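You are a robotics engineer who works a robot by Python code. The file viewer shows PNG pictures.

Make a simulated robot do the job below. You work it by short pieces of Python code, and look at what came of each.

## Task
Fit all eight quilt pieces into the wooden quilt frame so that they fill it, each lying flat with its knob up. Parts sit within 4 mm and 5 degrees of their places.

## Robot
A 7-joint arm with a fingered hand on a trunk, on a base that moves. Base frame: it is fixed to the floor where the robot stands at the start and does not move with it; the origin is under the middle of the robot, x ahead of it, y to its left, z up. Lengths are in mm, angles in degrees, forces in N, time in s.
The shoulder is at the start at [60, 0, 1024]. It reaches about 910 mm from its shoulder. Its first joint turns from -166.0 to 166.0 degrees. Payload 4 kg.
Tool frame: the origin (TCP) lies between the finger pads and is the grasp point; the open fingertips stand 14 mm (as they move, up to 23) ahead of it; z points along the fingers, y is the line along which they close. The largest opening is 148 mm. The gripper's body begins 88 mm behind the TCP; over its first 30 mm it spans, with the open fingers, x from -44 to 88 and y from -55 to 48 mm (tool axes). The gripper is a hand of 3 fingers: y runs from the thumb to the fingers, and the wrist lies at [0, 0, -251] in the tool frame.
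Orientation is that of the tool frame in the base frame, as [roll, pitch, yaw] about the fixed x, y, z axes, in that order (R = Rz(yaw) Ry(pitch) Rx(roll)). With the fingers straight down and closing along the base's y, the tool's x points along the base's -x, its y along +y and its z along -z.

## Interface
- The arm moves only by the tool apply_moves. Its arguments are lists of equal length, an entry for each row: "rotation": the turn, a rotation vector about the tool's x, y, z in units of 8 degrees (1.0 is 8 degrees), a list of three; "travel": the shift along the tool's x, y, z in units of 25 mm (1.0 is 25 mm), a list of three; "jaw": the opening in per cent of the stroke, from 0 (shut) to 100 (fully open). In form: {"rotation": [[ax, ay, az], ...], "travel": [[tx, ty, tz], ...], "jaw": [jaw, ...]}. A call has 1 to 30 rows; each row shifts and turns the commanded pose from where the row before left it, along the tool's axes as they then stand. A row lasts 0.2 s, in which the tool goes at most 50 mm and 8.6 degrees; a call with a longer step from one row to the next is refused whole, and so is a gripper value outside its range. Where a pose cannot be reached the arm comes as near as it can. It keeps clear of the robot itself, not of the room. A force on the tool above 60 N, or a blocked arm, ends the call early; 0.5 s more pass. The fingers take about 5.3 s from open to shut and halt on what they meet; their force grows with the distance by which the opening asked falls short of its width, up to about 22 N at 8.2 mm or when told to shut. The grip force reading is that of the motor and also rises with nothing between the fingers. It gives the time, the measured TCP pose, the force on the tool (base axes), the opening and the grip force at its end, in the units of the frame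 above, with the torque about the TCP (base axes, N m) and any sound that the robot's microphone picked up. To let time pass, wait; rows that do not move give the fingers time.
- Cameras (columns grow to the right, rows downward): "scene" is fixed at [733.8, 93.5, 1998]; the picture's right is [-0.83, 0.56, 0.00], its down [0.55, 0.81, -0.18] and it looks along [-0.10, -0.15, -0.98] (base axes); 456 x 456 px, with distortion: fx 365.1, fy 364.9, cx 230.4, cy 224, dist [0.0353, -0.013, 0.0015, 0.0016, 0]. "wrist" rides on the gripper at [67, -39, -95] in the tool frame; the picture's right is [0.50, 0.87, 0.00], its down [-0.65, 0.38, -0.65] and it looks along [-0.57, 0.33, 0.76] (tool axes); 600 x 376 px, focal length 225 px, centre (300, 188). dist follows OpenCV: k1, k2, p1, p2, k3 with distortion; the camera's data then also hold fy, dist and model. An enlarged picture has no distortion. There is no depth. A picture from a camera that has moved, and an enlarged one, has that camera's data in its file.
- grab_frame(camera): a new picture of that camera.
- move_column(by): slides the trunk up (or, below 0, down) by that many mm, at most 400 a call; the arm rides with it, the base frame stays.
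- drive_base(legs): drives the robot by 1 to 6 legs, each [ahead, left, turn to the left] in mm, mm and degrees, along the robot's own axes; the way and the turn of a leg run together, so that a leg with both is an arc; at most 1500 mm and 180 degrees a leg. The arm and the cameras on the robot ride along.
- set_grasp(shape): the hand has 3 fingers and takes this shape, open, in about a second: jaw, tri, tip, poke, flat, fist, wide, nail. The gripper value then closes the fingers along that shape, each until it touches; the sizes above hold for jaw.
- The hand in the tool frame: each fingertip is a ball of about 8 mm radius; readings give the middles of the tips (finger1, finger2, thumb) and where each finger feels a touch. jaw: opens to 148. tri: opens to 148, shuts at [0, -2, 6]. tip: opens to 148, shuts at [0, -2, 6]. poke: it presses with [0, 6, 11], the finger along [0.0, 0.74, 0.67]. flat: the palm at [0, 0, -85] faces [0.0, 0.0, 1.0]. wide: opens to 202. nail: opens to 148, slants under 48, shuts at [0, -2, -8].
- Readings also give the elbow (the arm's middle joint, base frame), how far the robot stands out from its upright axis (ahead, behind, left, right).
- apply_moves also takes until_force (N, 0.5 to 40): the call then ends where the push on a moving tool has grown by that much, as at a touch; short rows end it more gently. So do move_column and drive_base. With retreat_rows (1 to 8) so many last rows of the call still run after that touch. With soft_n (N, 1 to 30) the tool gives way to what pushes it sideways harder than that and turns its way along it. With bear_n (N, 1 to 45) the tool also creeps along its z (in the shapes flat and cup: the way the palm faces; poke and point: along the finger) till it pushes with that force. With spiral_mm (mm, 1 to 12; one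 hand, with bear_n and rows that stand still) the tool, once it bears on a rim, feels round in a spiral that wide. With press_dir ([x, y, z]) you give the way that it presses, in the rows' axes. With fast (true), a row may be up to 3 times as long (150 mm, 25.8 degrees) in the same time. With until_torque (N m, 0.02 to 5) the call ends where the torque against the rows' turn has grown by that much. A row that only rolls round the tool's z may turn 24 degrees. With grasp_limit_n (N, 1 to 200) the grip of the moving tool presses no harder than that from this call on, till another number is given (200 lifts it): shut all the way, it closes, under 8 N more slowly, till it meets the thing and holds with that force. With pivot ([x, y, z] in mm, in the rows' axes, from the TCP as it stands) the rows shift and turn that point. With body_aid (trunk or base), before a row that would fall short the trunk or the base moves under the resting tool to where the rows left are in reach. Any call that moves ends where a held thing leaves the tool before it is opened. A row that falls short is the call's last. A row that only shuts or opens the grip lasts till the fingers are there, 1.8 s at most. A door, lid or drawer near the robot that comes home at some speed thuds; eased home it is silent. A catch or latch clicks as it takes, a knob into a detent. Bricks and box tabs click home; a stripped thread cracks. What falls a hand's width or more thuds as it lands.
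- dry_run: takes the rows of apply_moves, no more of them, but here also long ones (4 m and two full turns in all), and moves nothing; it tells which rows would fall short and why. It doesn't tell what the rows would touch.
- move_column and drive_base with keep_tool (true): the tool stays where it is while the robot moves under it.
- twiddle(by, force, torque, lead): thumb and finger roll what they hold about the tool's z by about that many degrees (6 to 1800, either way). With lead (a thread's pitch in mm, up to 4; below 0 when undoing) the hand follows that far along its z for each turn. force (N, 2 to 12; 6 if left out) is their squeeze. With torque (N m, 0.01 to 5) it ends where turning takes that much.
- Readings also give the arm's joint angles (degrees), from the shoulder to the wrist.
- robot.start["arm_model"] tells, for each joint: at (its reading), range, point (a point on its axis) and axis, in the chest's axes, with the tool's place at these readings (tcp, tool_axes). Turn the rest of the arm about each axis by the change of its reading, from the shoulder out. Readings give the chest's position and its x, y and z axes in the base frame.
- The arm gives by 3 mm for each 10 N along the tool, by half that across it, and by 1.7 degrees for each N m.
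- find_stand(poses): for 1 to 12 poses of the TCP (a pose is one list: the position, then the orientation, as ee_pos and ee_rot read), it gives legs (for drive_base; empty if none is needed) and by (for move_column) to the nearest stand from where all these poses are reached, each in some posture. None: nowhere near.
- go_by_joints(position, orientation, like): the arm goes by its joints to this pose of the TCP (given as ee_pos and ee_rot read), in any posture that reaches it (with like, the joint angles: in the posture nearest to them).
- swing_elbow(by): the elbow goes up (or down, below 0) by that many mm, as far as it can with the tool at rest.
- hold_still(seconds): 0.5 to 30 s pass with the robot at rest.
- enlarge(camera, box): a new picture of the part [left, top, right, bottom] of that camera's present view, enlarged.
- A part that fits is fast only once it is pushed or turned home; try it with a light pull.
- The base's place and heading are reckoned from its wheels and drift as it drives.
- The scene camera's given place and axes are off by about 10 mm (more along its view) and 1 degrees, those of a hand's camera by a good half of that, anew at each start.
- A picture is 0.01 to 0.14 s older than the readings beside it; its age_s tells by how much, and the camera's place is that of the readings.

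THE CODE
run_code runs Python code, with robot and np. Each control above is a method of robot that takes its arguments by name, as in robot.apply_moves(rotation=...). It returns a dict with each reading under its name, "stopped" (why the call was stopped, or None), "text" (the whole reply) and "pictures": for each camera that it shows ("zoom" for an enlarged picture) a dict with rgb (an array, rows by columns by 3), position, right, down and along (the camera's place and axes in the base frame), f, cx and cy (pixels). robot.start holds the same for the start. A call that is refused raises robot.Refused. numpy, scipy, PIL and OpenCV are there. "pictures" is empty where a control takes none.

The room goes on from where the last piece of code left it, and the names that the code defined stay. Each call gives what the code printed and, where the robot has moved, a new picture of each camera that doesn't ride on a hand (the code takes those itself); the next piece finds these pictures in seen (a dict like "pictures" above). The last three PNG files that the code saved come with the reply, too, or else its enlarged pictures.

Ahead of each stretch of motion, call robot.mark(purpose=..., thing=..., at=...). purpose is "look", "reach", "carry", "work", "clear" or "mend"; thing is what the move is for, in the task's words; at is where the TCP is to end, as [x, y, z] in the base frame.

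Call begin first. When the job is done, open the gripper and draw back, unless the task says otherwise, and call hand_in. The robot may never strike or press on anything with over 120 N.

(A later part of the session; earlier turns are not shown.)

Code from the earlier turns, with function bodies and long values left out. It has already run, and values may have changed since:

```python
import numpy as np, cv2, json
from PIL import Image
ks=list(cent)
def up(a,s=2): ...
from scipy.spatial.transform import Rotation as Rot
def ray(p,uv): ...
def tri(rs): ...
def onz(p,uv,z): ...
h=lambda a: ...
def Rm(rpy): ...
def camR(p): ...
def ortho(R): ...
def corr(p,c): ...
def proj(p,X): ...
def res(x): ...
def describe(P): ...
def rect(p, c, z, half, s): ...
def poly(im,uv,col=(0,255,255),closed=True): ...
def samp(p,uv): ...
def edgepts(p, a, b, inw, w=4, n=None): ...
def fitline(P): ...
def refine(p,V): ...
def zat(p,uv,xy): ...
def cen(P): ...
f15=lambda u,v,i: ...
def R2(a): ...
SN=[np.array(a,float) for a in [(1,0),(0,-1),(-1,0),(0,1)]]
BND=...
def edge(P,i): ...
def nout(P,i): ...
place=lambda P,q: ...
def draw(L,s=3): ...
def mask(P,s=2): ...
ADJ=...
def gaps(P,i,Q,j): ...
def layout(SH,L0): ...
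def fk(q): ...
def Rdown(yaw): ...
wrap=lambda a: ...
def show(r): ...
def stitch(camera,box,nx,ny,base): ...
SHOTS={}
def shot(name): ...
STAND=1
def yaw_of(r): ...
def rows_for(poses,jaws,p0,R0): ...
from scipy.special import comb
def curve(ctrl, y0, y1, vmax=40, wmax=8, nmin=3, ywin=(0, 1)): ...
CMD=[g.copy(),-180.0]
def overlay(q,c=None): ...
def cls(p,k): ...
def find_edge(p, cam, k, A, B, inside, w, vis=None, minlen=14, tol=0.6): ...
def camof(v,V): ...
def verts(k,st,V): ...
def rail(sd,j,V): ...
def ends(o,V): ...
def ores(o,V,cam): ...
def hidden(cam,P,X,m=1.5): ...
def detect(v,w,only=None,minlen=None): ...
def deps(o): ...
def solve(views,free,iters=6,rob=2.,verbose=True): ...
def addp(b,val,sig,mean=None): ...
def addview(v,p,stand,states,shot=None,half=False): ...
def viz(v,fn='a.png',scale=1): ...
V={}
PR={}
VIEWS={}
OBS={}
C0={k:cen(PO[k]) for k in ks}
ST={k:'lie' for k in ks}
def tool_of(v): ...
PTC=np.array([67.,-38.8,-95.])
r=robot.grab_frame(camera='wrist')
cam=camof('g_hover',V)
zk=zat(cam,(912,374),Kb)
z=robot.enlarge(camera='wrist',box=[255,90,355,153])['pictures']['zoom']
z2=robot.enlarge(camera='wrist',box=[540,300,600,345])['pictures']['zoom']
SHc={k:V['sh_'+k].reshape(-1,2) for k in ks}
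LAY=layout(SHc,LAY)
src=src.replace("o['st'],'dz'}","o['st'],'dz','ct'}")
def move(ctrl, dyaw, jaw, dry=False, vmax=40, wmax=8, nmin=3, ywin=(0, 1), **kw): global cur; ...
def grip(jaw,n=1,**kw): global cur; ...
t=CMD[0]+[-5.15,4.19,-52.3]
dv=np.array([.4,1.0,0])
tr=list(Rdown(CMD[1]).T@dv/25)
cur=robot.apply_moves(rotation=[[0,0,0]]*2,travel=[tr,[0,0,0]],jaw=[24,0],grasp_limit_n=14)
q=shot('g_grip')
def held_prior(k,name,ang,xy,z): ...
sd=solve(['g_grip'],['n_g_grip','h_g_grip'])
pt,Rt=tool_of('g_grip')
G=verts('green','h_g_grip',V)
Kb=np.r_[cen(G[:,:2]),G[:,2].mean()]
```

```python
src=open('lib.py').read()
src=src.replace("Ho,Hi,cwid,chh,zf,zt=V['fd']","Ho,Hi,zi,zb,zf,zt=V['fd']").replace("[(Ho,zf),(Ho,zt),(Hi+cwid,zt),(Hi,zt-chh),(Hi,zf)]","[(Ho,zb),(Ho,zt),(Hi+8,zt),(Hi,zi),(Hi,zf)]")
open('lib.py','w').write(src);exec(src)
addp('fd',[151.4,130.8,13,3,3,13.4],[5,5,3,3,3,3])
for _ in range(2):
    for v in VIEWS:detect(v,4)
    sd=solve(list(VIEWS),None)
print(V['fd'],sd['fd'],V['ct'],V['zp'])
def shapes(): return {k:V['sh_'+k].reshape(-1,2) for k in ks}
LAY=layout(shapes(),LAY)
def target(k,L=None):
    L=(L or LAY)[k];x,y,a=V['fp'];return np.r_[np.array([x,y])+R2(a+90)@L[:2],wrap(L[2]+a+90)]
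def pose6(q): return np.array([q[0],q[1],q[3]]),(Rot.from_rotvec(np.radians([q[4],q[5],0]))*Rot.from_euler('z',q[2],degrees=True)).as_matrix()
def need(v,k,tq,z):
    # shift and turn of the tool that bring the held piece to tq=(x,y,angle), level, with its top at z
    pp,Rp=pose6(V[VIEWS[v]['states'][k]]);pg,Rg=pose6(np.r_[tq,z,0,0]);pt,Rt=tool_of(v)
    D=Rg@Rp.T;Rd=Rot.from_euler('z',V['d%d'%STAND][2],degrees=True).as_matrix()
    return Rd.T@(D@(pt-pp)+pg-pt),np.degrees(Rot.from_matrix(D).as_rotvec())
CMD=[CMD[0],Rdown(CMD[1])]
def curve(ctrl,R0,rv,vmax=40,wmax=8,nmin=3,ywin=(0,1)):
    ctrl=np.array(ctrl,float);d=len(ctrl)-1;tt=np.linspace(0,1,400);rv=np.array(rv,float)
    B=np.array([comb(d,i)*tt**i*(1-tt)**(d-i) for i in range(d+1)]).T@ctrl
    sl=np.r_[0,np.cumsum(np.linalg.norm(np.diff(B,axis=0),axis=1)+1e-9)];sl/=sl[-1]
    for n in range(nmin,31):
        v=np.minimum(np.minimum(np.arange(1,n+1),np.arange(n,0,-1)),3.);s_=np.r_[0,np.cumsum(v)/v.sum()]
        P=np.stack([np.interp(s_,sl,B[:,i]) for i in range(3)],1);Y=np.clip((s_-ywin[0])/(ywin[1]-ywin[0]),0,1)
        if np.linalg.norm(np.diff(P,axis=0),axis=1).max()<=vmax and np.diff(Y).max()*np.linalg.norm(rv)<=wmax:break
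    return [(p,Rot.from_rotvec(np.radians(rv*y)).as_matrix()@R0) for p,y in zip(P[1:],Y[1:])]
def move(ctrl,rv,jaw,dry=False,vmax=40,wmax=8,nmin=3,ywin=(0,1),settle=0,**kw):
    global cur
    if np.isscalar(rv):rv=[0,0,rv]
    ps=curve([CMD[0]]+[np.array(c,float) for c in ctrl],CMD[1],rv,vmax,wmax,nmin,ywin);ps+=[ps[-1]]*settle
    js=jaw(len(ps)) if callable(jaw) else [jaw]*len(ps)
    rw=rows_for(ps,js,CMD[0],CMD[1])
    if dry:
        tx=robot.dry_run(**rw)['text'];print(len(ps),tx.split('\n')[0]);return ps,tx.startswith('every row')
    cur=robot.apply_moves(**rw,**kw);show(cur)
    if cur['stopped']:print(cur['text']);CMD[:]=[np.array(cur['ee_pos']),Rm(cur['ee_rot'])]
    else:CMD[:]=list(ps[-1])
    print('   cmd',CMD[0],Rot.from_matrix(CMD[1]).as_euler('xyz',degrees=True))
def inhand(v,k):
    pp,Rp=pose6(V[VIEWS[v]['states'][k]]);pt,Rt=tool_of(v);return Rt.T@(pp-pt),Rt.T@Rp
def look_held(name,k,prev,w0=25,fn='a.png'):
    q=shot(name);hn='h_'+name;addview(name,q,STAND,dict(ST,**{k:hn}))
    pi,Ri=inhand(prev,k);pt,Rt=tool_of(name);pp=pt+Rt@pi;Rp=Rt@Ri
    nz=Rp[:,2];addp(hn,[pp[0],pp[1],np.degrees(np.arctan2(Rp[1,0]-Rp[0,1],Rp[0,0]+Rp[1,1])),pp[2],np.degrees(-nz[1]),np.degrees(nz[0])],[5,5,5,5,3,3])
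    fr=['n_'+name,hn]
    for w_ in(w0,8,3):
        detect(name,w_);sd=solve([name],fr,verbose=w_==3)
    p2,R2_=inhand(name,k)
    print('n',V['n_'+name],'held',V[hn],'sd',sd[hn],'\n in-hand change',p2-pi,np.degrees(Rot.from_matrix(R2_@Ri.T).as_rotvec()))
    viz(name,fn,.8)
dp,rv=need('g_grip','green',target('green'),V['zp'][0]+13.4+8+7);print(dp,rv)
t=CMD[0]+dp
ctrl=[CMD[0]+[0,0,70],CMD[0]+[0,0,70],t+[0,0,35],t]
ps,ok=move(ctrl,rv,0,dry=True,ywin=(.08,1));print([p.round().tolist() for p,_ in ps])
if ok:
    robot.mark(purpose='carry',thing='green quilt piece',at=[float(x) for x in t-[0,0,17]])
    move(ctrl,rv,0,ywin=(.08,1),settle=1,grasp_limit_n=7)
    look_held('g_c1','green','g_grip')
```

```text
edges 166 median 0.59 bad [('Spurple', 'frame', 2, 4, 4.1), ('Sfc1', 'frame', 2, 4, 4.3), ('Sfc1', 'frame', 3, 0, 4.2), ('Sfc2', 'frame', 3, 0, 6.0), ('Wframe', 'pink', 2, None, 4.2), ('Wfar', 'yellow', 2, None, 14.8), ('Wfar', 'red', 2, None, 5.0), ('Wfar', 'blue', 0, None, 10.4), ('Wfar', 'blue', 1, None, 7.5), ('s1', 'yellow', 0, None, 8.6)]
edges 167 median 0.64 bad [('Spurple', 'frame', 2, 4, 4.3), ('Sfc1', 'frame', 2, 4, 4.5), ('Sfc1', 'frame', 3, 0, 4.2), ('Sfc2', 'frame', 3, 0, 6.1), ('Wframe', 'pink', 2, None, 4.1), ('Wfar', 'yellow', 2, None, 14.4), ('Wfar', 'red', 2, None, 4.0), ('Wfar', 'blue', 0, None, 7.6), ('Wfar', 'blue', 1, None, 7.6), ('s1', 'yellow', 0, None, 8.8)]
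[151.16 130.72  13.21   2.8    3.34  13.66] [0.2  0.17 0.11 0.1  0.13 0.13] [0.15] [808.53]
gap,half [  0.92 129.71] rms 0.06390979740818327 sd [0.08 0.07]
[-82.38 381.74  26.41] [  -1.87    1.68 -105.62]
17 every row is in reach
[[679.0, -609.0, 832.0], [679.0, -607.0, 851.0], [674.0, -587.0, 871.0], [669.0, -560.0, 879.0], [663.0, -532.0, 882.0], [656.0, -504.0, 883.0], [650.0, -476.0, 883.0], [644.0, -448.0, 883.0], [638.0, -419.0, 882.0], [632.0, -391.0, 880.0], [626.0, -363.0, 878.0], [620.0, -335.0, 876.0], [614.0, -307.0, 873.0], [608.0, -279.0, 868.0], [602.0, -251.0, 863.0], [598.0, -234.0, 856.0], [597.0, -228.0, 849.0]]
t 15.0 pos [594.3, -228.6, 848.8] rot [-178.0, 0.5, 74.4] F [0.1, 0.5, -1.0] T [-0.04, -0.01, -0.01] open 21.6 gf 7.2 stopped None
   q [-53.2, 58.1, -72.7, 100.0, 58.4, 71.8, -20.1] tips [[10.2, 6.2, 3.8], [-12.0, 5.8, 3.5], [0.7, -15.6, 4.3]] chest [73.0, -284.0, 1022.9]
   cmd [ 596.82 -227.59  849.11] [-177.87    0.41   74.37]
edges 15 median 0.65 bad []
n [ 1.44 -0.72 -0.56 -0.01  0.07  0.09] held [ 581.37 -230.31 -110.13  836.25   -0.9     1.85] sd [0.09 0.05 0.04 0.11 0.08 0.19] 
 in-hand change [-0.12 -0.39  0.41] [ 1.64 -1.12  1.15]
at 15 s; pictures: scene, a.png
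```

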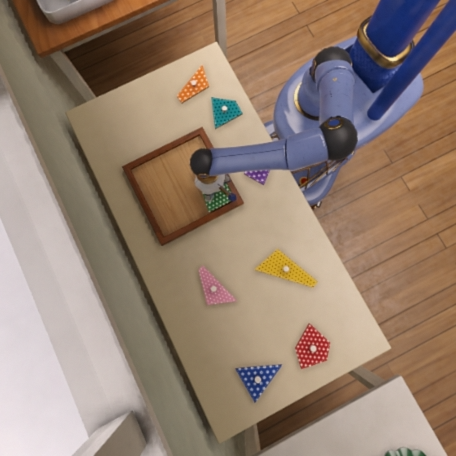

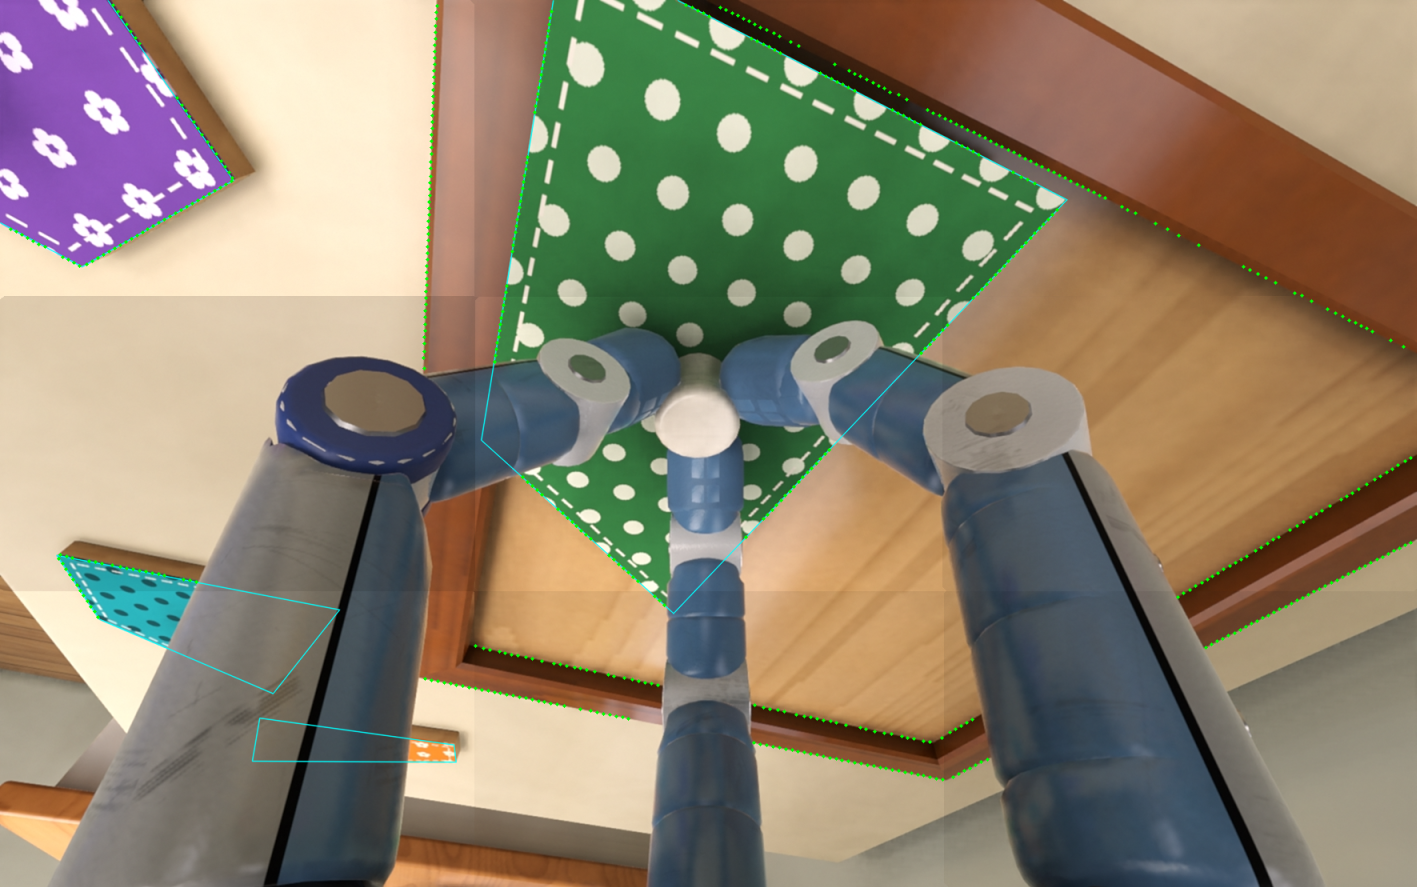

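```python
SP=robot.start['pictures']['scene']
def scene_at(xy,z):
    u=proj(corr(SP,V['cs']),np.r_[xy,z])[0];u0,v0=int(u[0])-38,int(u[1])-38
    return robot.enlarge(camera='scene',box=[u0,v0,u0+76,v0+76])['pictures']['zoom']
def knob(k,st): P=verts(k,st,V);return np.r_[cen(P[:,:2]),P[:,2].mean()]
kb=knob('green','h_g_c1');z=scene_at(kb[:2],kb[2]);addview('Sg_c1',z,None,VIEWS['g_c1']['states'],half=True);detect('Sg_c1',3)
print([(o['k'],o['i'],(ores(o,V,camof('Sg_c1',V))*o['sig']).round(2)) for o in OBS['Sg_c1']])
for v in VIEWS:detect(v,2.5)
sd=solve(list(VIEWS),None)
for b in['cs','cw','zp','d1','fp','fd','ct','n_g_c1','h_g_c1']:print(b,V[b],sd[b])
LAY=layout(shapes(),LAY)
print(need('g_c1','green',target('green'),V['zp'][0]+V['fd'][4]+7))
print(tool_of('g_c1')[0],SHOTS['g_c1']['position']-Rm(cur['ee_rot'])@PTC)
viz('Sg_c1','a.png',2)
cam=camof('g_c1',V);P=verts('purple','lie',V);print('thickness',P[2,2]-zat(cam,(254/.8,172/.8),P[2]))
z=robot.enlarge(camera='wrist',box=[170,250,270,313])['pictures']['zoom'];z2=robot.enlarge(camera='wrist',box=[440,20,600,150])['pictures']['zoom']
Image.fromarray(np.hstack([z['rgb'],z2['rgb']])).save('b.png')
```

```text
[('green', 0, array([0.61, 0.59])), ('green', 1, array([-0.97, -0.72])), ('green', 3, array([-0.09,  0.07])), ('purple', 2, array([-0.02, -0.17])), ('frame', 2, array([0.05, 0.08])), ('frame', 3, array([0.83, 0.04])), ('frame', 3, array([-1.81,  0.46]))]
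edges 187 median 0.56 bad [('Sfc1', 'frame', 2, 4, 4.1), ('Sfc2', 'frame', 3, 0, 5.5), ('Wfar', 'red', 2, None, 4.4), ('Sg_c1', 'frame', 3, 3, 6.2)]
cs [  7.38 -11.5    8.79  -0.07  -0.69   0.33] [1.68 1.15 1.72 0.04 0.06 0.1 ]
cw [0.32 3.29 8.07 0.27 0.04 0.06] [0.38 0.62 0.88 0.04 0.06 0.06]
zp [808.6] [0.97]
d1 [0.04 2.6  0.02] [0.75 1.08 0.08]
fp [ 667.73 -300.29   -6.52] [0.7  1.04 0.1 ]
fd [151.12 130.67  13.12   2.71   3.38  13.72] [0.18 0.15 0.1  0.09 0.1  0.1 ]
ct [0.29] [0.09]
n_g_c1 [ 0.23 -0.12 -0.44  0.01  0.06  0.03] [0.46 0.47 0.26 0.04 0.04 0.04]
h_g_c1 [ 580.63 -228.85 -110.2   836.35   -0.84    2.  ] [1.47 1.85 0.05 0.99 0.1  0.21]
gap,half [  0.98 129.73] rms 0.06491861010864663 sd [0.08 0.07]
(array([ -0.43,   0.77, -16.87]), array([ 0.85, -1.99,  0.88]))
[ 593.59 -224.35  848.76] [ 593.41 -226.77  849.19]
thickness -0.7875487373667056
at 15 s; pictures: a.png, b.png
```

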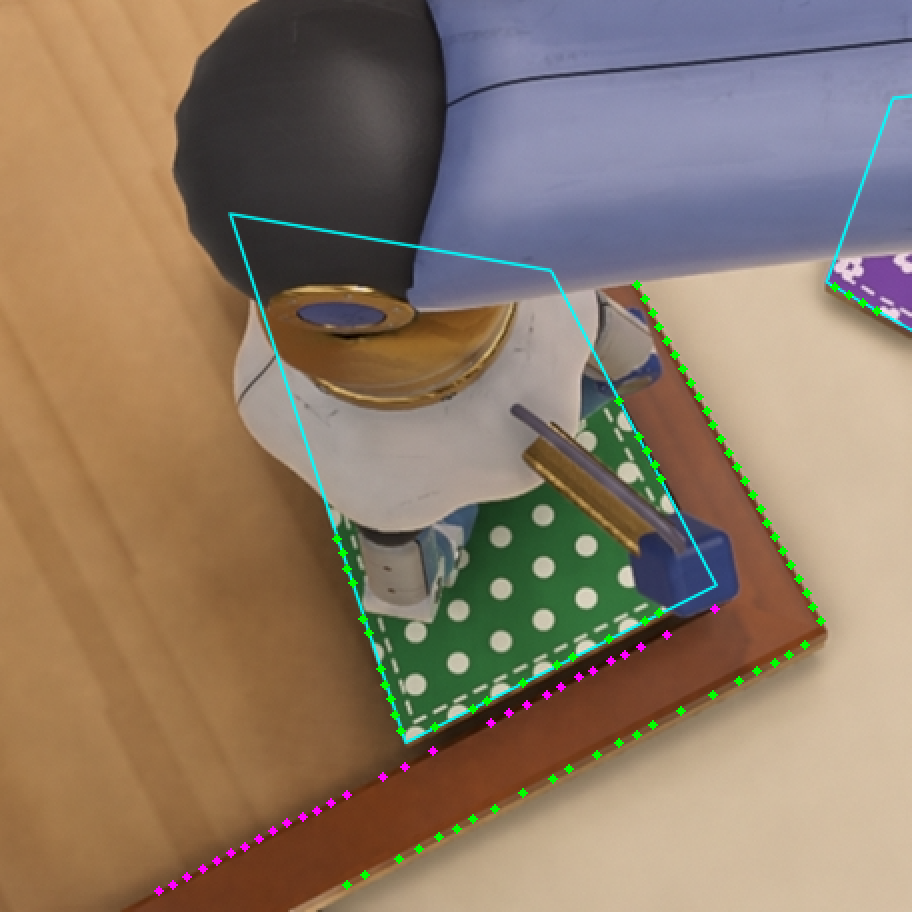

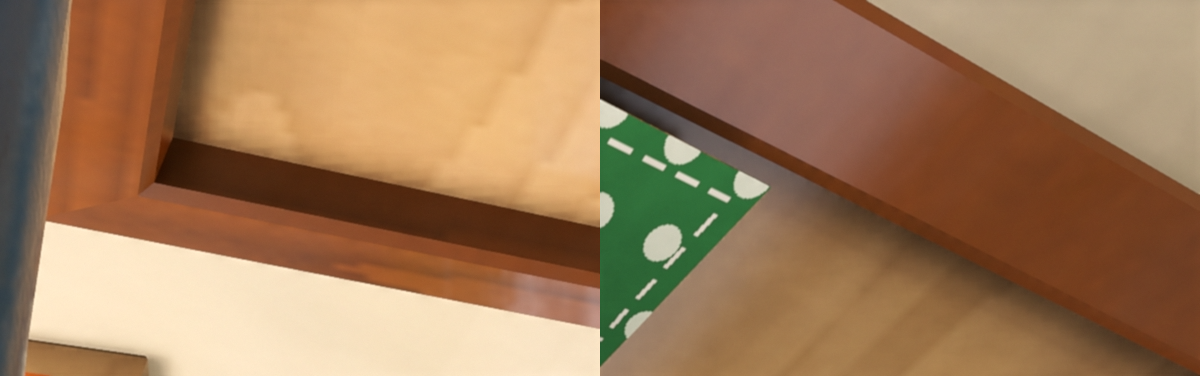

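```python
src=open('lib.py').read()
src=src.replace("Ho,Hi,zi,zb,zf,zt=V['fd']","Ho,Hi,ci,zb,zf,zt,cih,co,coh=V['fd']").replace("[(Ho,zb),(Ho,zt),(Hi+8,zt),(Hi,zi),(Hi,zf)]","[(Ho,zb),(Ho,zt-coh),(Ho-co,zt),(Hi+ci,zt),(Hi,zt-cih),(Hi,zf)]").replace("for j in range(5)]","for j in range(6)]")
src=src.replace("'frame':(2,24.5,","'frame':(2,26,")
open('lib.py','w').write(src);exec(src)
addp('fd',[151.2,130.7,2,3,3.3,14.5,1.5,2,1.5],[5,5,.5,3,3,3,.5,.5,.5])
for _ in range(2):
    for v in VIEWS:detect(v,3,only=['frame'])
    sd=solve(list(VIEWS),None)
for b in['cw','zp','fp','fd','ct','h_g_c1']:print(b,V[b],sd[b])
LAY=layout(shapes(),LAY)
cam=camof('g_c1',V);P=verts('purple','lie',V);print('thickness',P[3,2]-zat(cam,(254/.8,172/.8),P[3]))
P=verts('teal','lie',V);print('thickness',P[2,2]-zat(cam,(75/.8,541/.8),P[2]))
print(need('g_c1','green',target('green'),V['zp'][0]+V['fd'][4]+7))
import collections
dd=collections.defaultdict(list)
for v in VIEWS:
    for o in OBS[v]:
        if o['k']=='frame' and v in('g_c1','g_down','g_hover'):print(v,o['i'],o['j'],o['n'],(o['r']*o['sig']).round(1))
```

```text
edges 187 median 0.48 bad [('Sfc1', 'frame', 3, 0, 5.1), ('Sfc2', 'frame', 3, 0, 6.6), ('Wframe', 'pink', 2, None, 4.1), ('Wfar', 'red', 2, None, 4.7), ('Sg_c1', 'frame', 3, 4, 6.1)]
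edges 187 median 0.49 bad [('Sfc1', 'frame', 3, 0, 4.9), ('Sfc2', 'frame', 3, 0, 6.5), ('Wframe', 'pink', 2, None, 4.1), ('Wfar', 'red', 2, None, 4.7), ('Sg_c1', 'frame', 3, 4, 6.0)]
cw [0.37 3.27 7.98 0.28 0.05 0.07] [0.38 0.62 0.88 0.04 0.06 0.06]
zp [808.52] [0.97]
fp [ 667.99 -300.25   -6.54] [0.71 1.04 0.1 ]
fd [151.45 130.58   2.02   3.     3.47  14.32   1.85   1.68   1.17] [0.18 0.15 0.25 0.1  0.09 0.12 0.16 0.26 0.2 ]
ct [0.35] [0.09]
h_g_c1 [ 580.83 -228.7  -110.24  836.27   -0.86    1.98] [1.47 1.85 0.05 0.99 0.1  0.21]
gap,half [  1.03 129.85] rms 0.06044105816861744 sd [0.07 0.07]
thickness 7.312702095489271
thickness 7.880153393929618
(array([ -0.41,   0.93, -16.77]), array([ 0.88, -1.98,  0.9 ]))
g_hover 0 1 246 [0.3 0. ]
g_hover 0 5 136 [-0.  -0.5]
g_hover 1 0 565 [-0.1 -0.4]
g_hover 1 3 450 [0.  0.2]
g_hover 3 2 147 [0. 0.]
g_hover 3 5 144 [-0.2 -0.3]
g_down 0 2 169 [ 0.3 -0.5]
g_down 0 5 92 [ 0.1 -0.1]
g_down 1 0 481 [-0.1 -0.3]
g_down 1 3 310 [-0.3 -0.1]
g_down 3 2 90 [ 0.2 -0.5]
g_down 3 5 99 [-0.1 -0.1]
g_c1 0 2 352 [-0.8 -0.3]
g_c1 0 5 341 [0.3 0. ]
g_c1 1 2 499 [0.1 0.3]
g_c1 1 5 377 [-0.   0.2]
g_c1 2 1 445 [ 0.1 -0.3]
g_c1 3 4 653 [0.1 0.1]
at 15 s; pictures: none, as the robot has not moved
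```

```python
addp('dz',[11.2],1.)
def ztop(): return V['zp'][0]+V['dz'][0]
def foff(a,b): return np.r_[R2(V['fp'][2])@[a,b],0]
def report(k,st):
    P=verts(k,st,V);x,y,a=V['fp'];Q=(P[:,:2]-[x,y])@R2(a+90);s=f'{k}: top above seat {(P[:,2]-ztop()).round(1)}'
    for kk,i,sd_ in BND:
        if kk==k:s+=f' | wall{sd_} '+str(np.round([V['fd'][1]-v@SN[sd_] for v in edge(Q,i)],2))
    for a_,i,b_,j in ADJ+[(b,j,a,i) for a,i,b,j in ADJ]:
        if a_==k and ST[b_]!='lie':s+=f' | {b_} '+str(np.round(gaps(P[:,:2],i,verts(b_,ST[b_],V)[:,:2],j),2))
    print(s)
dp,rv=need('g_c1','green',target('green')+foff(1.0,-1.0),ztop()+1.2);print(dp,rv)
t=CMD[0]+dp;tp0=tool_of('g_c1')[0]
move([t+[0,0,12],t],rv,0,vmax=4,ywin=(0,.5),settle=2,until_force=3)
look_held('g_c2','green','g_c1',15);report('green','h_g_c2');print('moved',tool_of('g_c2')[0]-tp0,'asked',dp)
print(need('g_c2','green',target('green'),ztop()))
```

```text
[  0.47  -0.18 -14.84] [ 0.88 -1.98  0.9 ]
t 16.8 pos [595.4, -228.0, 834.9] rot [-179.7, -0.8, 75.2] F [-0.4, -0.4, -0.9] T [0.01, 0.01, 0.01] open 21.6 gf 7.3 stopped None
   q [-53.0, 57.9, -71.1, 102.4, 60.9, 68.2, -23.0] tips [[11.0, 6.2, 3.3], [-12.0, 5.8, 3.5], [0.7, -15.6, 4.3]] chest [73.1, -284.0, 1022.9]
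   cmd [ 597.29 -227.77  834.26] [-179.55   -0.95   75.28]
edges 14 median 0.98 bad []
n [-0.8  -0.24 -0.05  0.04  0.04 -0.02] held [ 583.   -229.02 -108.42  822.2    -0.02   -0.28] sd [0.09 0.04 0.04 0.11 0.08 0.21] 
 in-hand change [-0.09 -0.13  0.03] [-0.3  -0.06 -0.99]
green: top above seat [2.3 2.8 2.6 2.3] | wall0 [2.29 0.73] | wall3 [3.53 1.82]
moved [  1.82  -0.3  -13.53] asked [  0.47  -0.18 -14.84]
(array([-1.95,  1.04, -2.54]), array([ 0.02,  0.28, -0.92]))
at 17 s; pictures: scene, a.png
```

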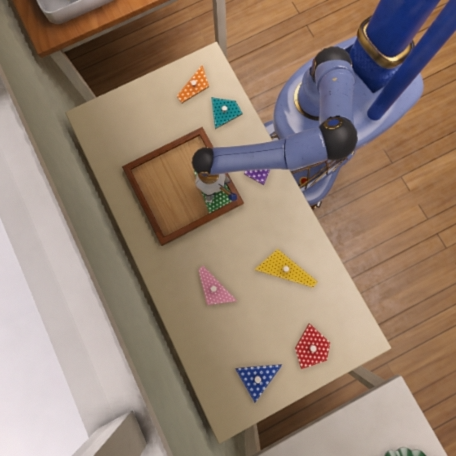

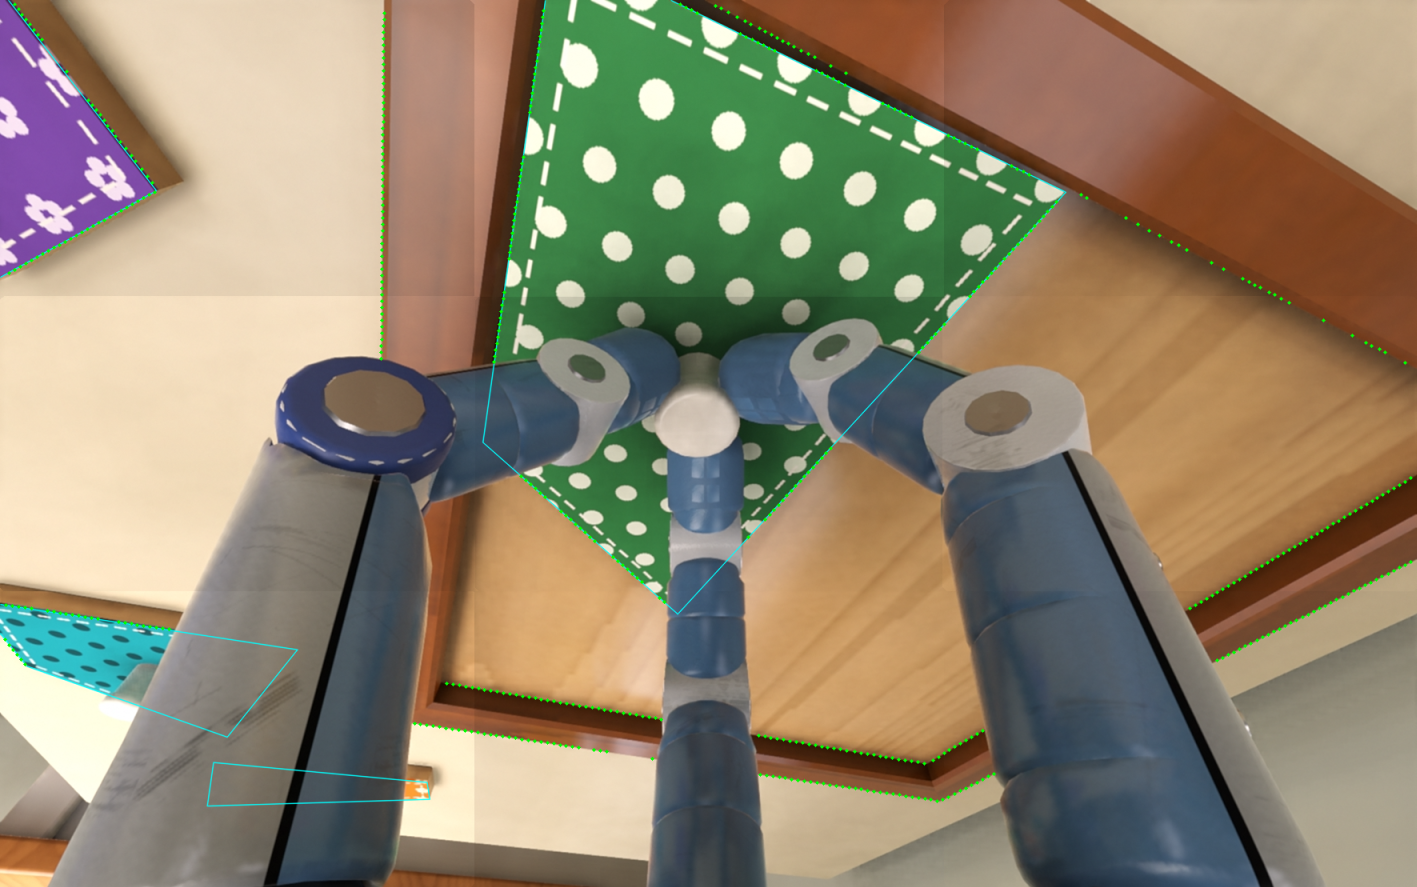

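```python
dp,rv=need('g_c2','green',target('green')+foff(-1.2,1.2),ztop()-.2);print(dp,rv)
t=CMD[0]+dp;tp0=tool_of('g_c2')[0]
move([t+[0,0,2],t],rv,0,vmax=2,ywin=(0,.6),settle=2,until_force=5)
look_held('g_c3','green','g_c2',12);report('green','h_g_c3');print('moved',tool_of('g_c3')[0]-tp0,'asked',dp)
```

```text
[-3.    2.37 -2.74] [ 0.02  0.28 -0.92]
t 18.2 pos [594.0, -224.8, 833.6] rot [-179.4, -1.0, 74.3] F [0.6, -2.6, 3.2] T [0.03, 0.04, 0.01] open 21.7 gf 6.8 stopped None
   q [-53.4, 57.9, -71.0, 102.9, 61.0, 68.1, -22.2] tips [[11.0, 6.2, 3.3], [-12.0, 5.8, 3.5], [0.4, -14.2, 4.4]] chest [73.1, -284.2, 1023.0]
   cmd [ 594.29 -225.4   831.53] [-179.27   -0.9    74.36]
edges 15 median 1.41 bad [('g_c3', 'frame', 3, 1, 6.8), ('g_c3', 'frame', 3, 4, 4.9)]
n [-0.57  0.06 -0.84  0.04  0.01 -0.04] held [ 580.47 -227.3  -109.44  820.63    0.12    0.02] sd [0.08 0.04 0.04 0.11 0.08 0.19] 
 in-hand change [-0.34  0.75 -0.35] [ 0.09 -0.01  0.14]
green: top above seat [1.1 1.  0.7 0.9] | wall0 [0.23 0.36] | wall3 [0.24 0.31]
moved [-3.06  2.03 -1.94] asked [-3.    2.37 -2.74]
at 18 s; pictures: scene, a.png
```

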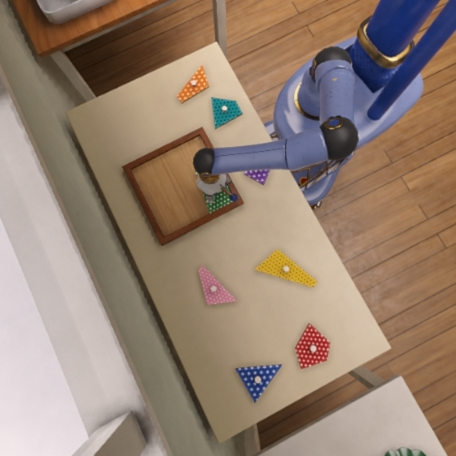

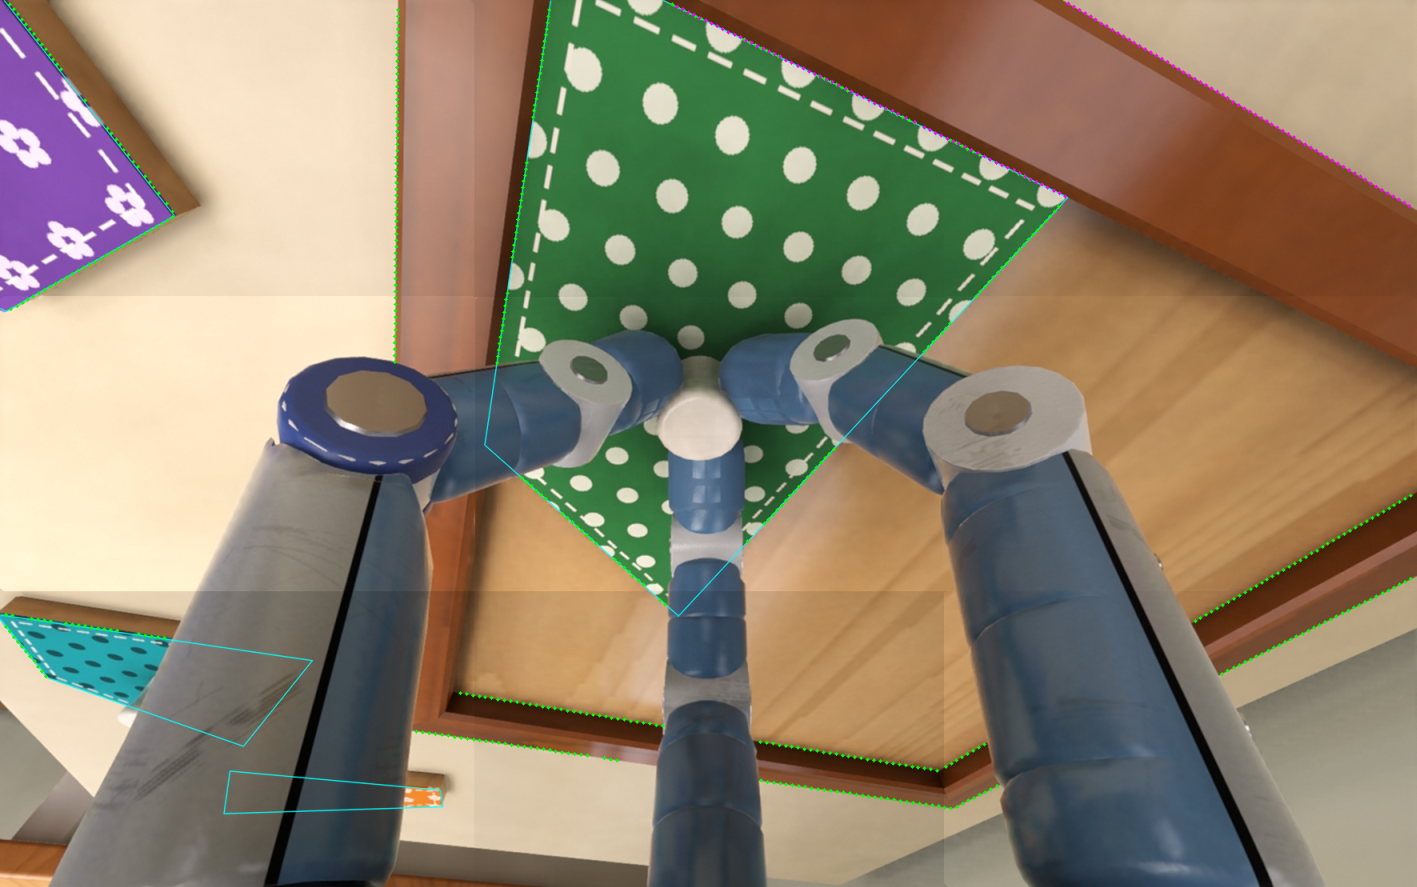

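```python
V['dz'][0]=12.0;PR['dz'][0][0]=12.0
OFF=np.array([2.,-3.,-.7])
def rv_to(yaw): return np.degrees(Rot.from_matrix(Rdown(yaw)@CMD[1].T).as_rotvec())
def placed(k,hn):
    addp('p_'+k+'_0',V[hn][:3],[3,3,3]);ST[k]='p_'+k+'_0'
def run(ps,js,dry=False,**kw):
    global cur
    rw=rows_for(ps,js,CMD[0],CMD[1])
    if dry:
        tx=robot.dry_run(**rw)['text'];print(len(ps),tx.split('\n')[0]);return tx.startswith('every row')
    cur=robot.apply_moves(**rw,**kw);show(cur)
    if cur['stopped']:print(cur['text']);CMD[:]=[np.array(cur['ee_pos']),Rm(cur['ee_rot'])]
    else:CMD[:]=list(ps[-1])
    print('   cmd',CMD[0],Rot.from_matrix(CMD[1]).as_euler('xyz',degrees=True))
def release(k):
    robot.mark(purpose='clear',thing=k+' quilt piece',at=[float(x) for x in CMD[0]+[0,0,28]])
    run([(CMD[0]+[0,0,z],CMD[1]) for z in(.3,.9,1.8,4,12,28)],[26]*6)
def reach(k,yaw,hgt=16.5,go=True):
    t=knob(k,'lie')+OFF+[0,0,hgt];a=t+[0,0,24]
    ps=curve([CMD[0],CMD[0]+[0,0,30],a+[0,0,45],a+[0,0,35],a],CMD[1],rv_to(yaw),42,8)
    ps+=[(t+[0,0,z],ps[-1][1]) for z in(13,5,0,0)]
    if run(ps,[26]*len(ps),dry=True) and go:
        robot.mark(purpose='reach',thing=k+' quilt piece',at=[float(x) for x in t]);run(ps,[26]*len(ps));return True
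def look_lying(name,k,w0=22):
    addview(name,shot(name),STAND,ST)
    for w_ in(w0,8,3):detect(name,w_);solve([name],['n_'+name],verbose=w_==3)
    pt=tool_of(name)[0];print('n',V['n_'+name],'knob-tool',knob(k,'lie')-pt,'cmd-map',CMD[0]-pt);viz(name,'a.png',.7)
def scene_frame(name,fn='b.png'):
    q=stitch('scene',[118,121,248,251],2,2,None);addview(name,q,None,ST);detect(name,3)
    fr=[s for s in ST.values() if s!='lie' and any(o['st']==s for o in OBS[name])]
    solve([name],fr,verbose=False);detect(name,2);solve([name],fr)
    for k in ks:
        if ST[k]!='lie':report(k,ST[k])
    Image.fromarray(q['rgb']).save(fn)
placed('green','h_g_c3')
release('green')
if not cur['stopped'] and reach('yellow',152):
    scene_frame('SF1');look_lying('y_down','yellow')
```

```text
t 21.5 pos [593.0, -226.0, 860.5] rot [-179.5, -1.0, 74.3] F [-0.4, 0.7, -0.1] T [0.01, 0.0, 0.04] open 36.7 gf 0.1 stopped None
   q [-54.3, 55.4, -73.0, 101.9, 58.1, 70.2, -20.5] tips [[23.2, 12.6, 6.7], [-23.0, 12.6, 5.9], [0.3, -26.6, 6.0]] chest [73.1, -284.0, 1022.9]
   cmd [ 594.29 -225.4   859.53] [-179.27   -0.9    74.36]
16 every row is in reach
t 24.8 pos [549.5, 117.1, 825.5] rot [-179.8, 0.0, 152.0] F [0.0, -0.7, -0.1] T [0.0, 0.01, 0.01] open 37.4 gf 0.0 stopped None
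   q [-71.8, 63.5, -56.1, 70.3, 51.5, 71.6, -45.4] tips [[22.7, 14.1, 6.2], [-23.0, 12.6, 5.9], [0.3, -26.6, 6.0]] chest [73.0, -283.9, 1023.8]
   cmd [550.43 118.5  824.32] [180.   0. 152.]
edges 16 median 0.87 bad [('SF1', 'frame', 0, 1, 4.2), ('SF1', 'frame', 3, 0, 5.2)]
green: top above seat [0. 0. 0. 0.] | wall0 [-0.08 -0.15] | wall3 [0.37 0.24]
edges 14 median 0.83 bad [('y_down', 'pink', 0, None, 4.2)]
n [-1.17  1.2  -1.37 -0.06 -0.12 -0.07] knob-tool [  0.02   0.25 -15.31] cmd-map [ 2.02 -2.75  0.49]
at 25 s; pictures: scene, b.png, a.png
```

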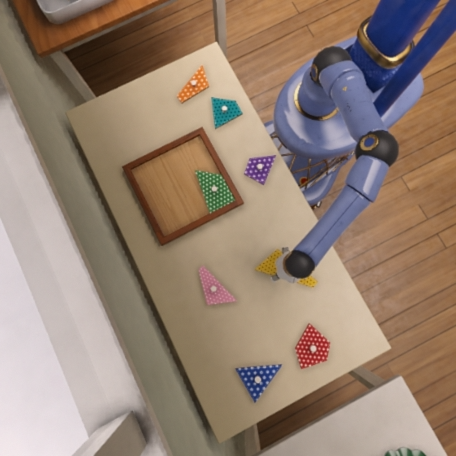

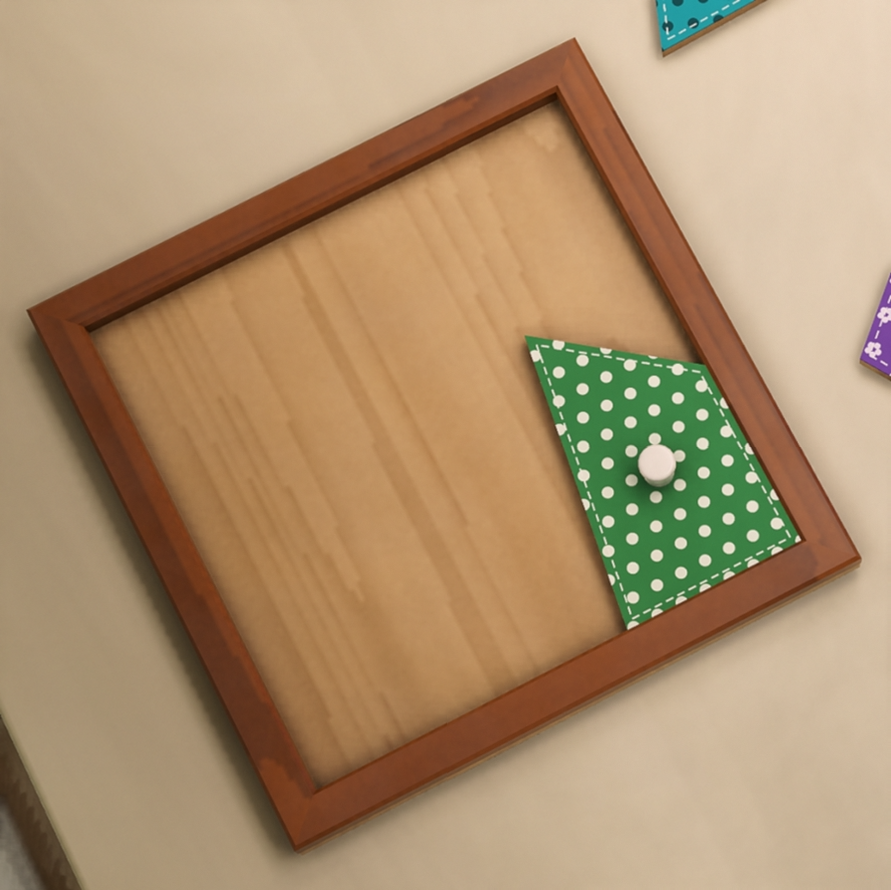

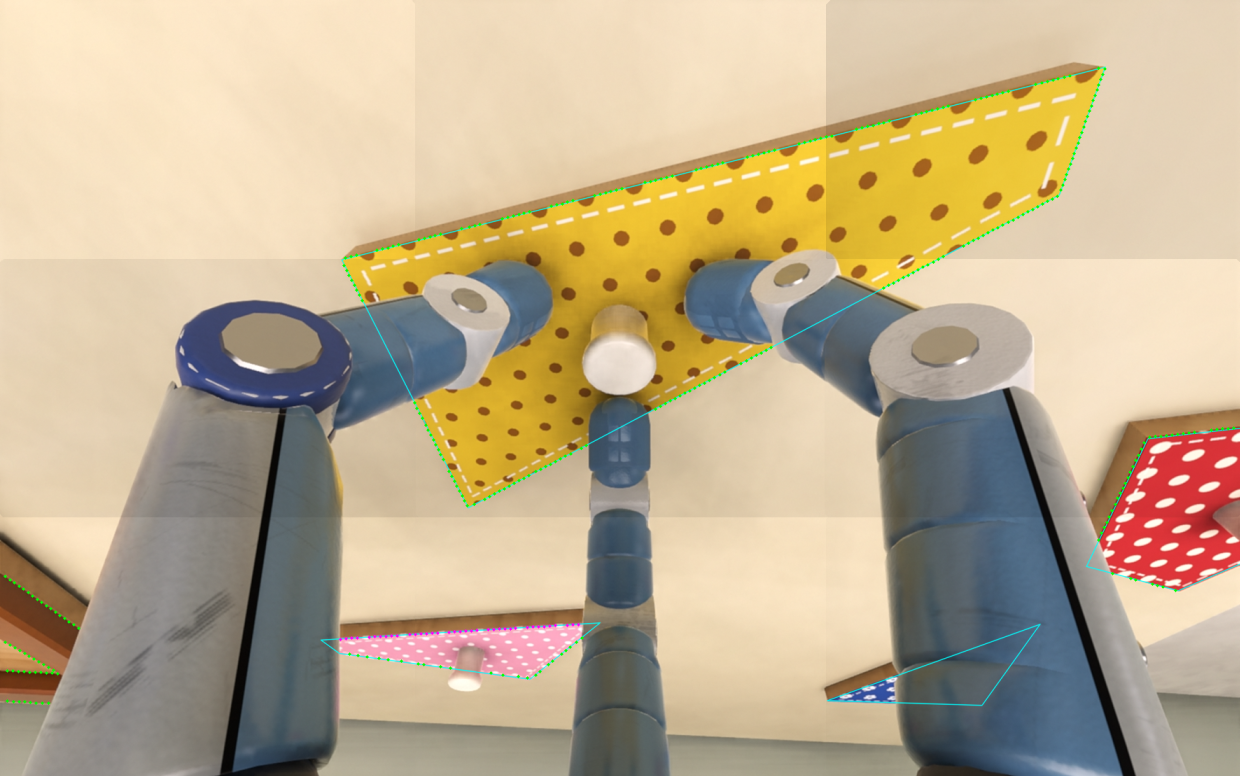

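```python
def take(k,name,dv=(0,0,0)):
    global cur
    dv=np.array(dv,float)
    if np.linalg.norm(dv)>0:run([(CMD[0]+dv,CMD[1])]*3,[26,26,0],grasp_limit_n=7)
    else:run([(CMD[0],CMD[1])],[0],grasp_limit_n=7)
    print('touch',cur.get('touch'))
    hn='h_'+name;held_prior(k,hn,0,C0[k],V['zp'][0]);addview(name,shot(name),STAND,dict(ST,**{k:hn}))
    for w_ in(28,8,3):detect(name,w_);sd=solve([name],['n_'+name,hn],verbose=w_==3)
    print('change',V[hn]-PR[hn][0],'knob-tool',knob(k,hn)-tool_of(name)[0]);viz(name,'a.png',.6)
take('yellow','y_grip')
for b in PR:
    if b[:2]=='n_':PR[b]=(PR[b][0],np.array([.6,.6,.6,.08,.08,.08]))
sd=solve(list(VIEWS),None)
for b in['cw','zp','fp','fd','ct','dz']:print(b,V[b],sd[b])
LAY=layout(shapes(),LAY);report('green',ST['green'])
```

```text
t 26.6 pos [549.6, 117.0, 825.5] rot [-179.7, 0.0, 151.9] F [-0.5, 1.0, -0.1] T [0.02, 0.03, -0.03] open 11.8 gf 7.0 stopped None
   q [-71.8, 63.5, -56.1, 70.3, 51.5, 71.5, -45.4] tips [[11.7, 5.7, 6.2], [-10.8, 6.2, 6.3], [0.3, -12.2, 4.9]] chest [73.1, -283.9, 1023.8]
   cmd [550.43 118.5  824.32] [180.   0. 152.]
touch [[8.5, 2.5, 7.1], [-7.6, 2.8, 5.9], [-0.3, -7.7, 3.9]]
edges 14 median 0.42 bad [('y_grip', 'pink', 0, None, 4.3)]
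change [-0.   -1.38 -0.19  1.17 -0.61  0.75] knob-tool [ -0.19  -0.32 -14.6 ]
edges 260 median 0.52 bad [('Sfc1', 'frame', 3, 0, 6.2), ('Sfc2', 'frame', 0, 1, 5.1), ('Sfc2', 'frame', 3, 0, 8.4), ('Sfc3', 'frame', 0, 1, 4.1), ('Wfar', 'red', 2, None, 4.5), ('Sg_c1', 'frame', 3, 0, 4.2), ('Sg_c1', 'frame', 3, 4, 6.1), ('g_c3', 'frame', 3, 1, 4.3), ('SF1', 'frame', 3, 0, 5.2)]
cw [ 0.46  3.41  8.44  0.26 -0.01  0.11] [0.28 0.59 0.77 0.03 0.04 0.04]
zp [808.86] [0.92]
fp [ 667.88 -300.45   -6.57] [0.62 0.77 0.08]
fd [151.54 130.34   1.97   3.13   3.41  14.21   1.92   1.83   1.39] [0.12 0.1  0.23 0.08 0.08 0.11 0.15 0.25 0.18]
ct [0.33] [0.06]
dz [11.75] [0.8]
gap,half [  1.09 129.74] rms 0.06867101318716512 sd [0.08 0.08]
green: top above seat [0. 0. 0. 0.] | wall0 [-0.11 -0.12] | wall3 [0.11 0.05]
at 27 s; pictures: scene, a.png
```

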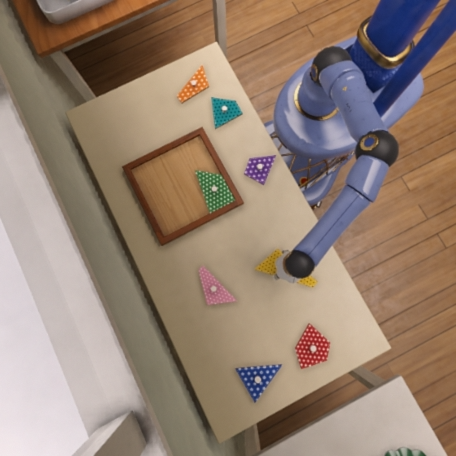

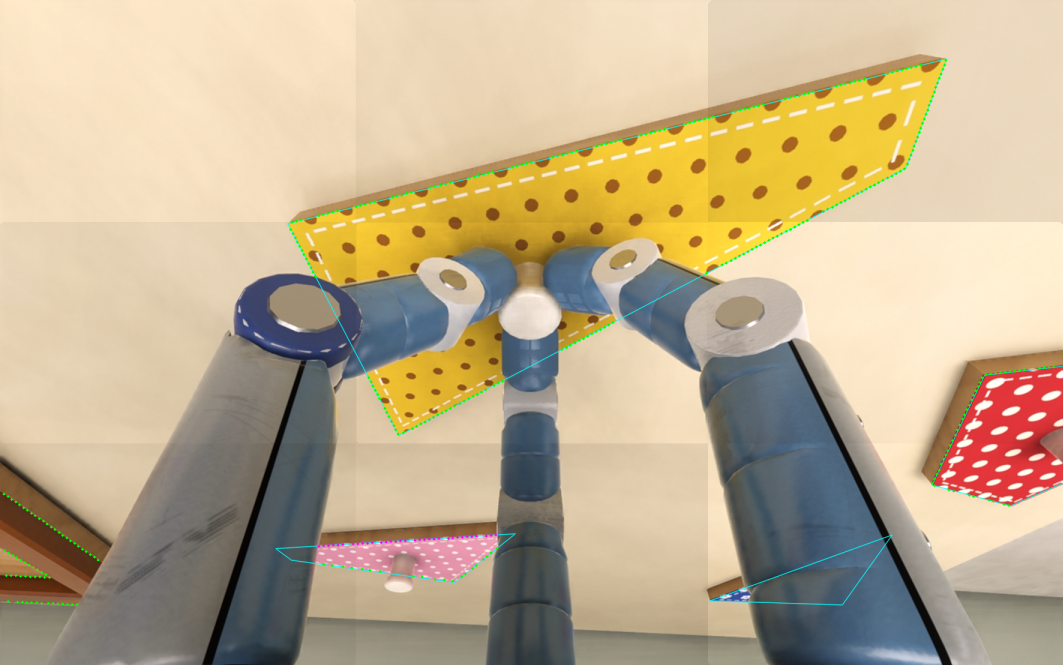

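```python
def clearance(ps,v,k):
    pi,Ri=inhand(v,k);o=CMD[0]-tool_of(v)[0];S=np.c_[shapes()[k],np.zeros(len(shapes()[k]))];worst=(1e9,)
    for n,(p,R) in enumerate(ps):
        P=(S@Ri.T+pi)@R.T+p-o;zb=P[:,2].min()-8.5
        for kk in ks:
            if kk==k:continue
            kb=knob(kk,ST[kk]);d=-cv2.pointPolygonTest(P[:,:2].astype(np.float32),(float(kb[0]),float(kb[1])),True)-9
            worst=min(worst,(round(max(d,zb-kb[2]-16.5),1),n,kk))
    return worst
def carry(k,v,name,off=(0,0),hz=16.,lift=75):
    dp,rv=need(v,k,target(k)+foff(*off),ztop()+hz);t=CMD[0]+dp
    ps=curve([CMD[0],CMD[0]+[0,0,lift],CMD[0]+[0,0,lift],t+[0,0,40],t+[0,0,30],t],CMD[1],rv,40,8,ywin=(.08,.95));ps+=[ps[-1]]*2
    c=clearance(ps,v,k);print('turn',rv,'clear',c)
    if run(ps,[0]*len(ps),dry=True) and c[0]>9:
        robot.mark(purpose='carry',thing=k+' quilt piece',at=[float(x) for x in t-foff(*off)-[0,0,hz]])
        run(ps,[0]*len(ps));look_held(name,k,v);report(k,'h_'+name);print('cmd-map',CMD[0]-tool_of(name)[0])
carry('yellow','y_grip','y_c1',off=(-1.2,-11))
```

```text
turn [  -0.24   -1.04 -111.86] clear (17.8, 15, 'green')
21 every row is in reach
t 30.9 pos [705.3, -223.5, 852.7] rot [179.1, 0.3, 40.4] F [0.1, 0.1, -0.7] T [-0.03, 0.01, 0.0] open 11.7 gf 7.6 stopped None
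   q [-39.4, 68.7, -72.3, 71.0, 63.2, 80.6, 23.8] tips [[11.7, 5.7, 6.2], [-10.8, 6.2, 6.3], [0.3, -12.2, 4.9]] chest [72.6, -283.4, 1023.1]
   cmd [ 704.83 -221.81  851.11] [179.15   0.29  40.13]
edges 21 median 0.54 bad [('y_c1', 'frame', 3, 0, 6.4)]
n [ 0.77  0.36 -0.45  0.02 -0.03 -0.1 ] held [ 710.83 -226.21 -111.39  837.19   -0.09    0.26] sd [0.15 0.06 0.06 0.06 0.12 0.13] 
 in-hand change [ 0.06  0.01 -0.13] [ 0.39 -0.14 -0.45]
yellow: top above seat [16.8 16.1 16.1 17.1] | wall0 [12.04 10.01] | wall1 [0.32 0.02] | green [4.95 3.66]
cmd-map [-0.19 -1.79 -0.58]
at 31 s; pictures: scene, a.png
```

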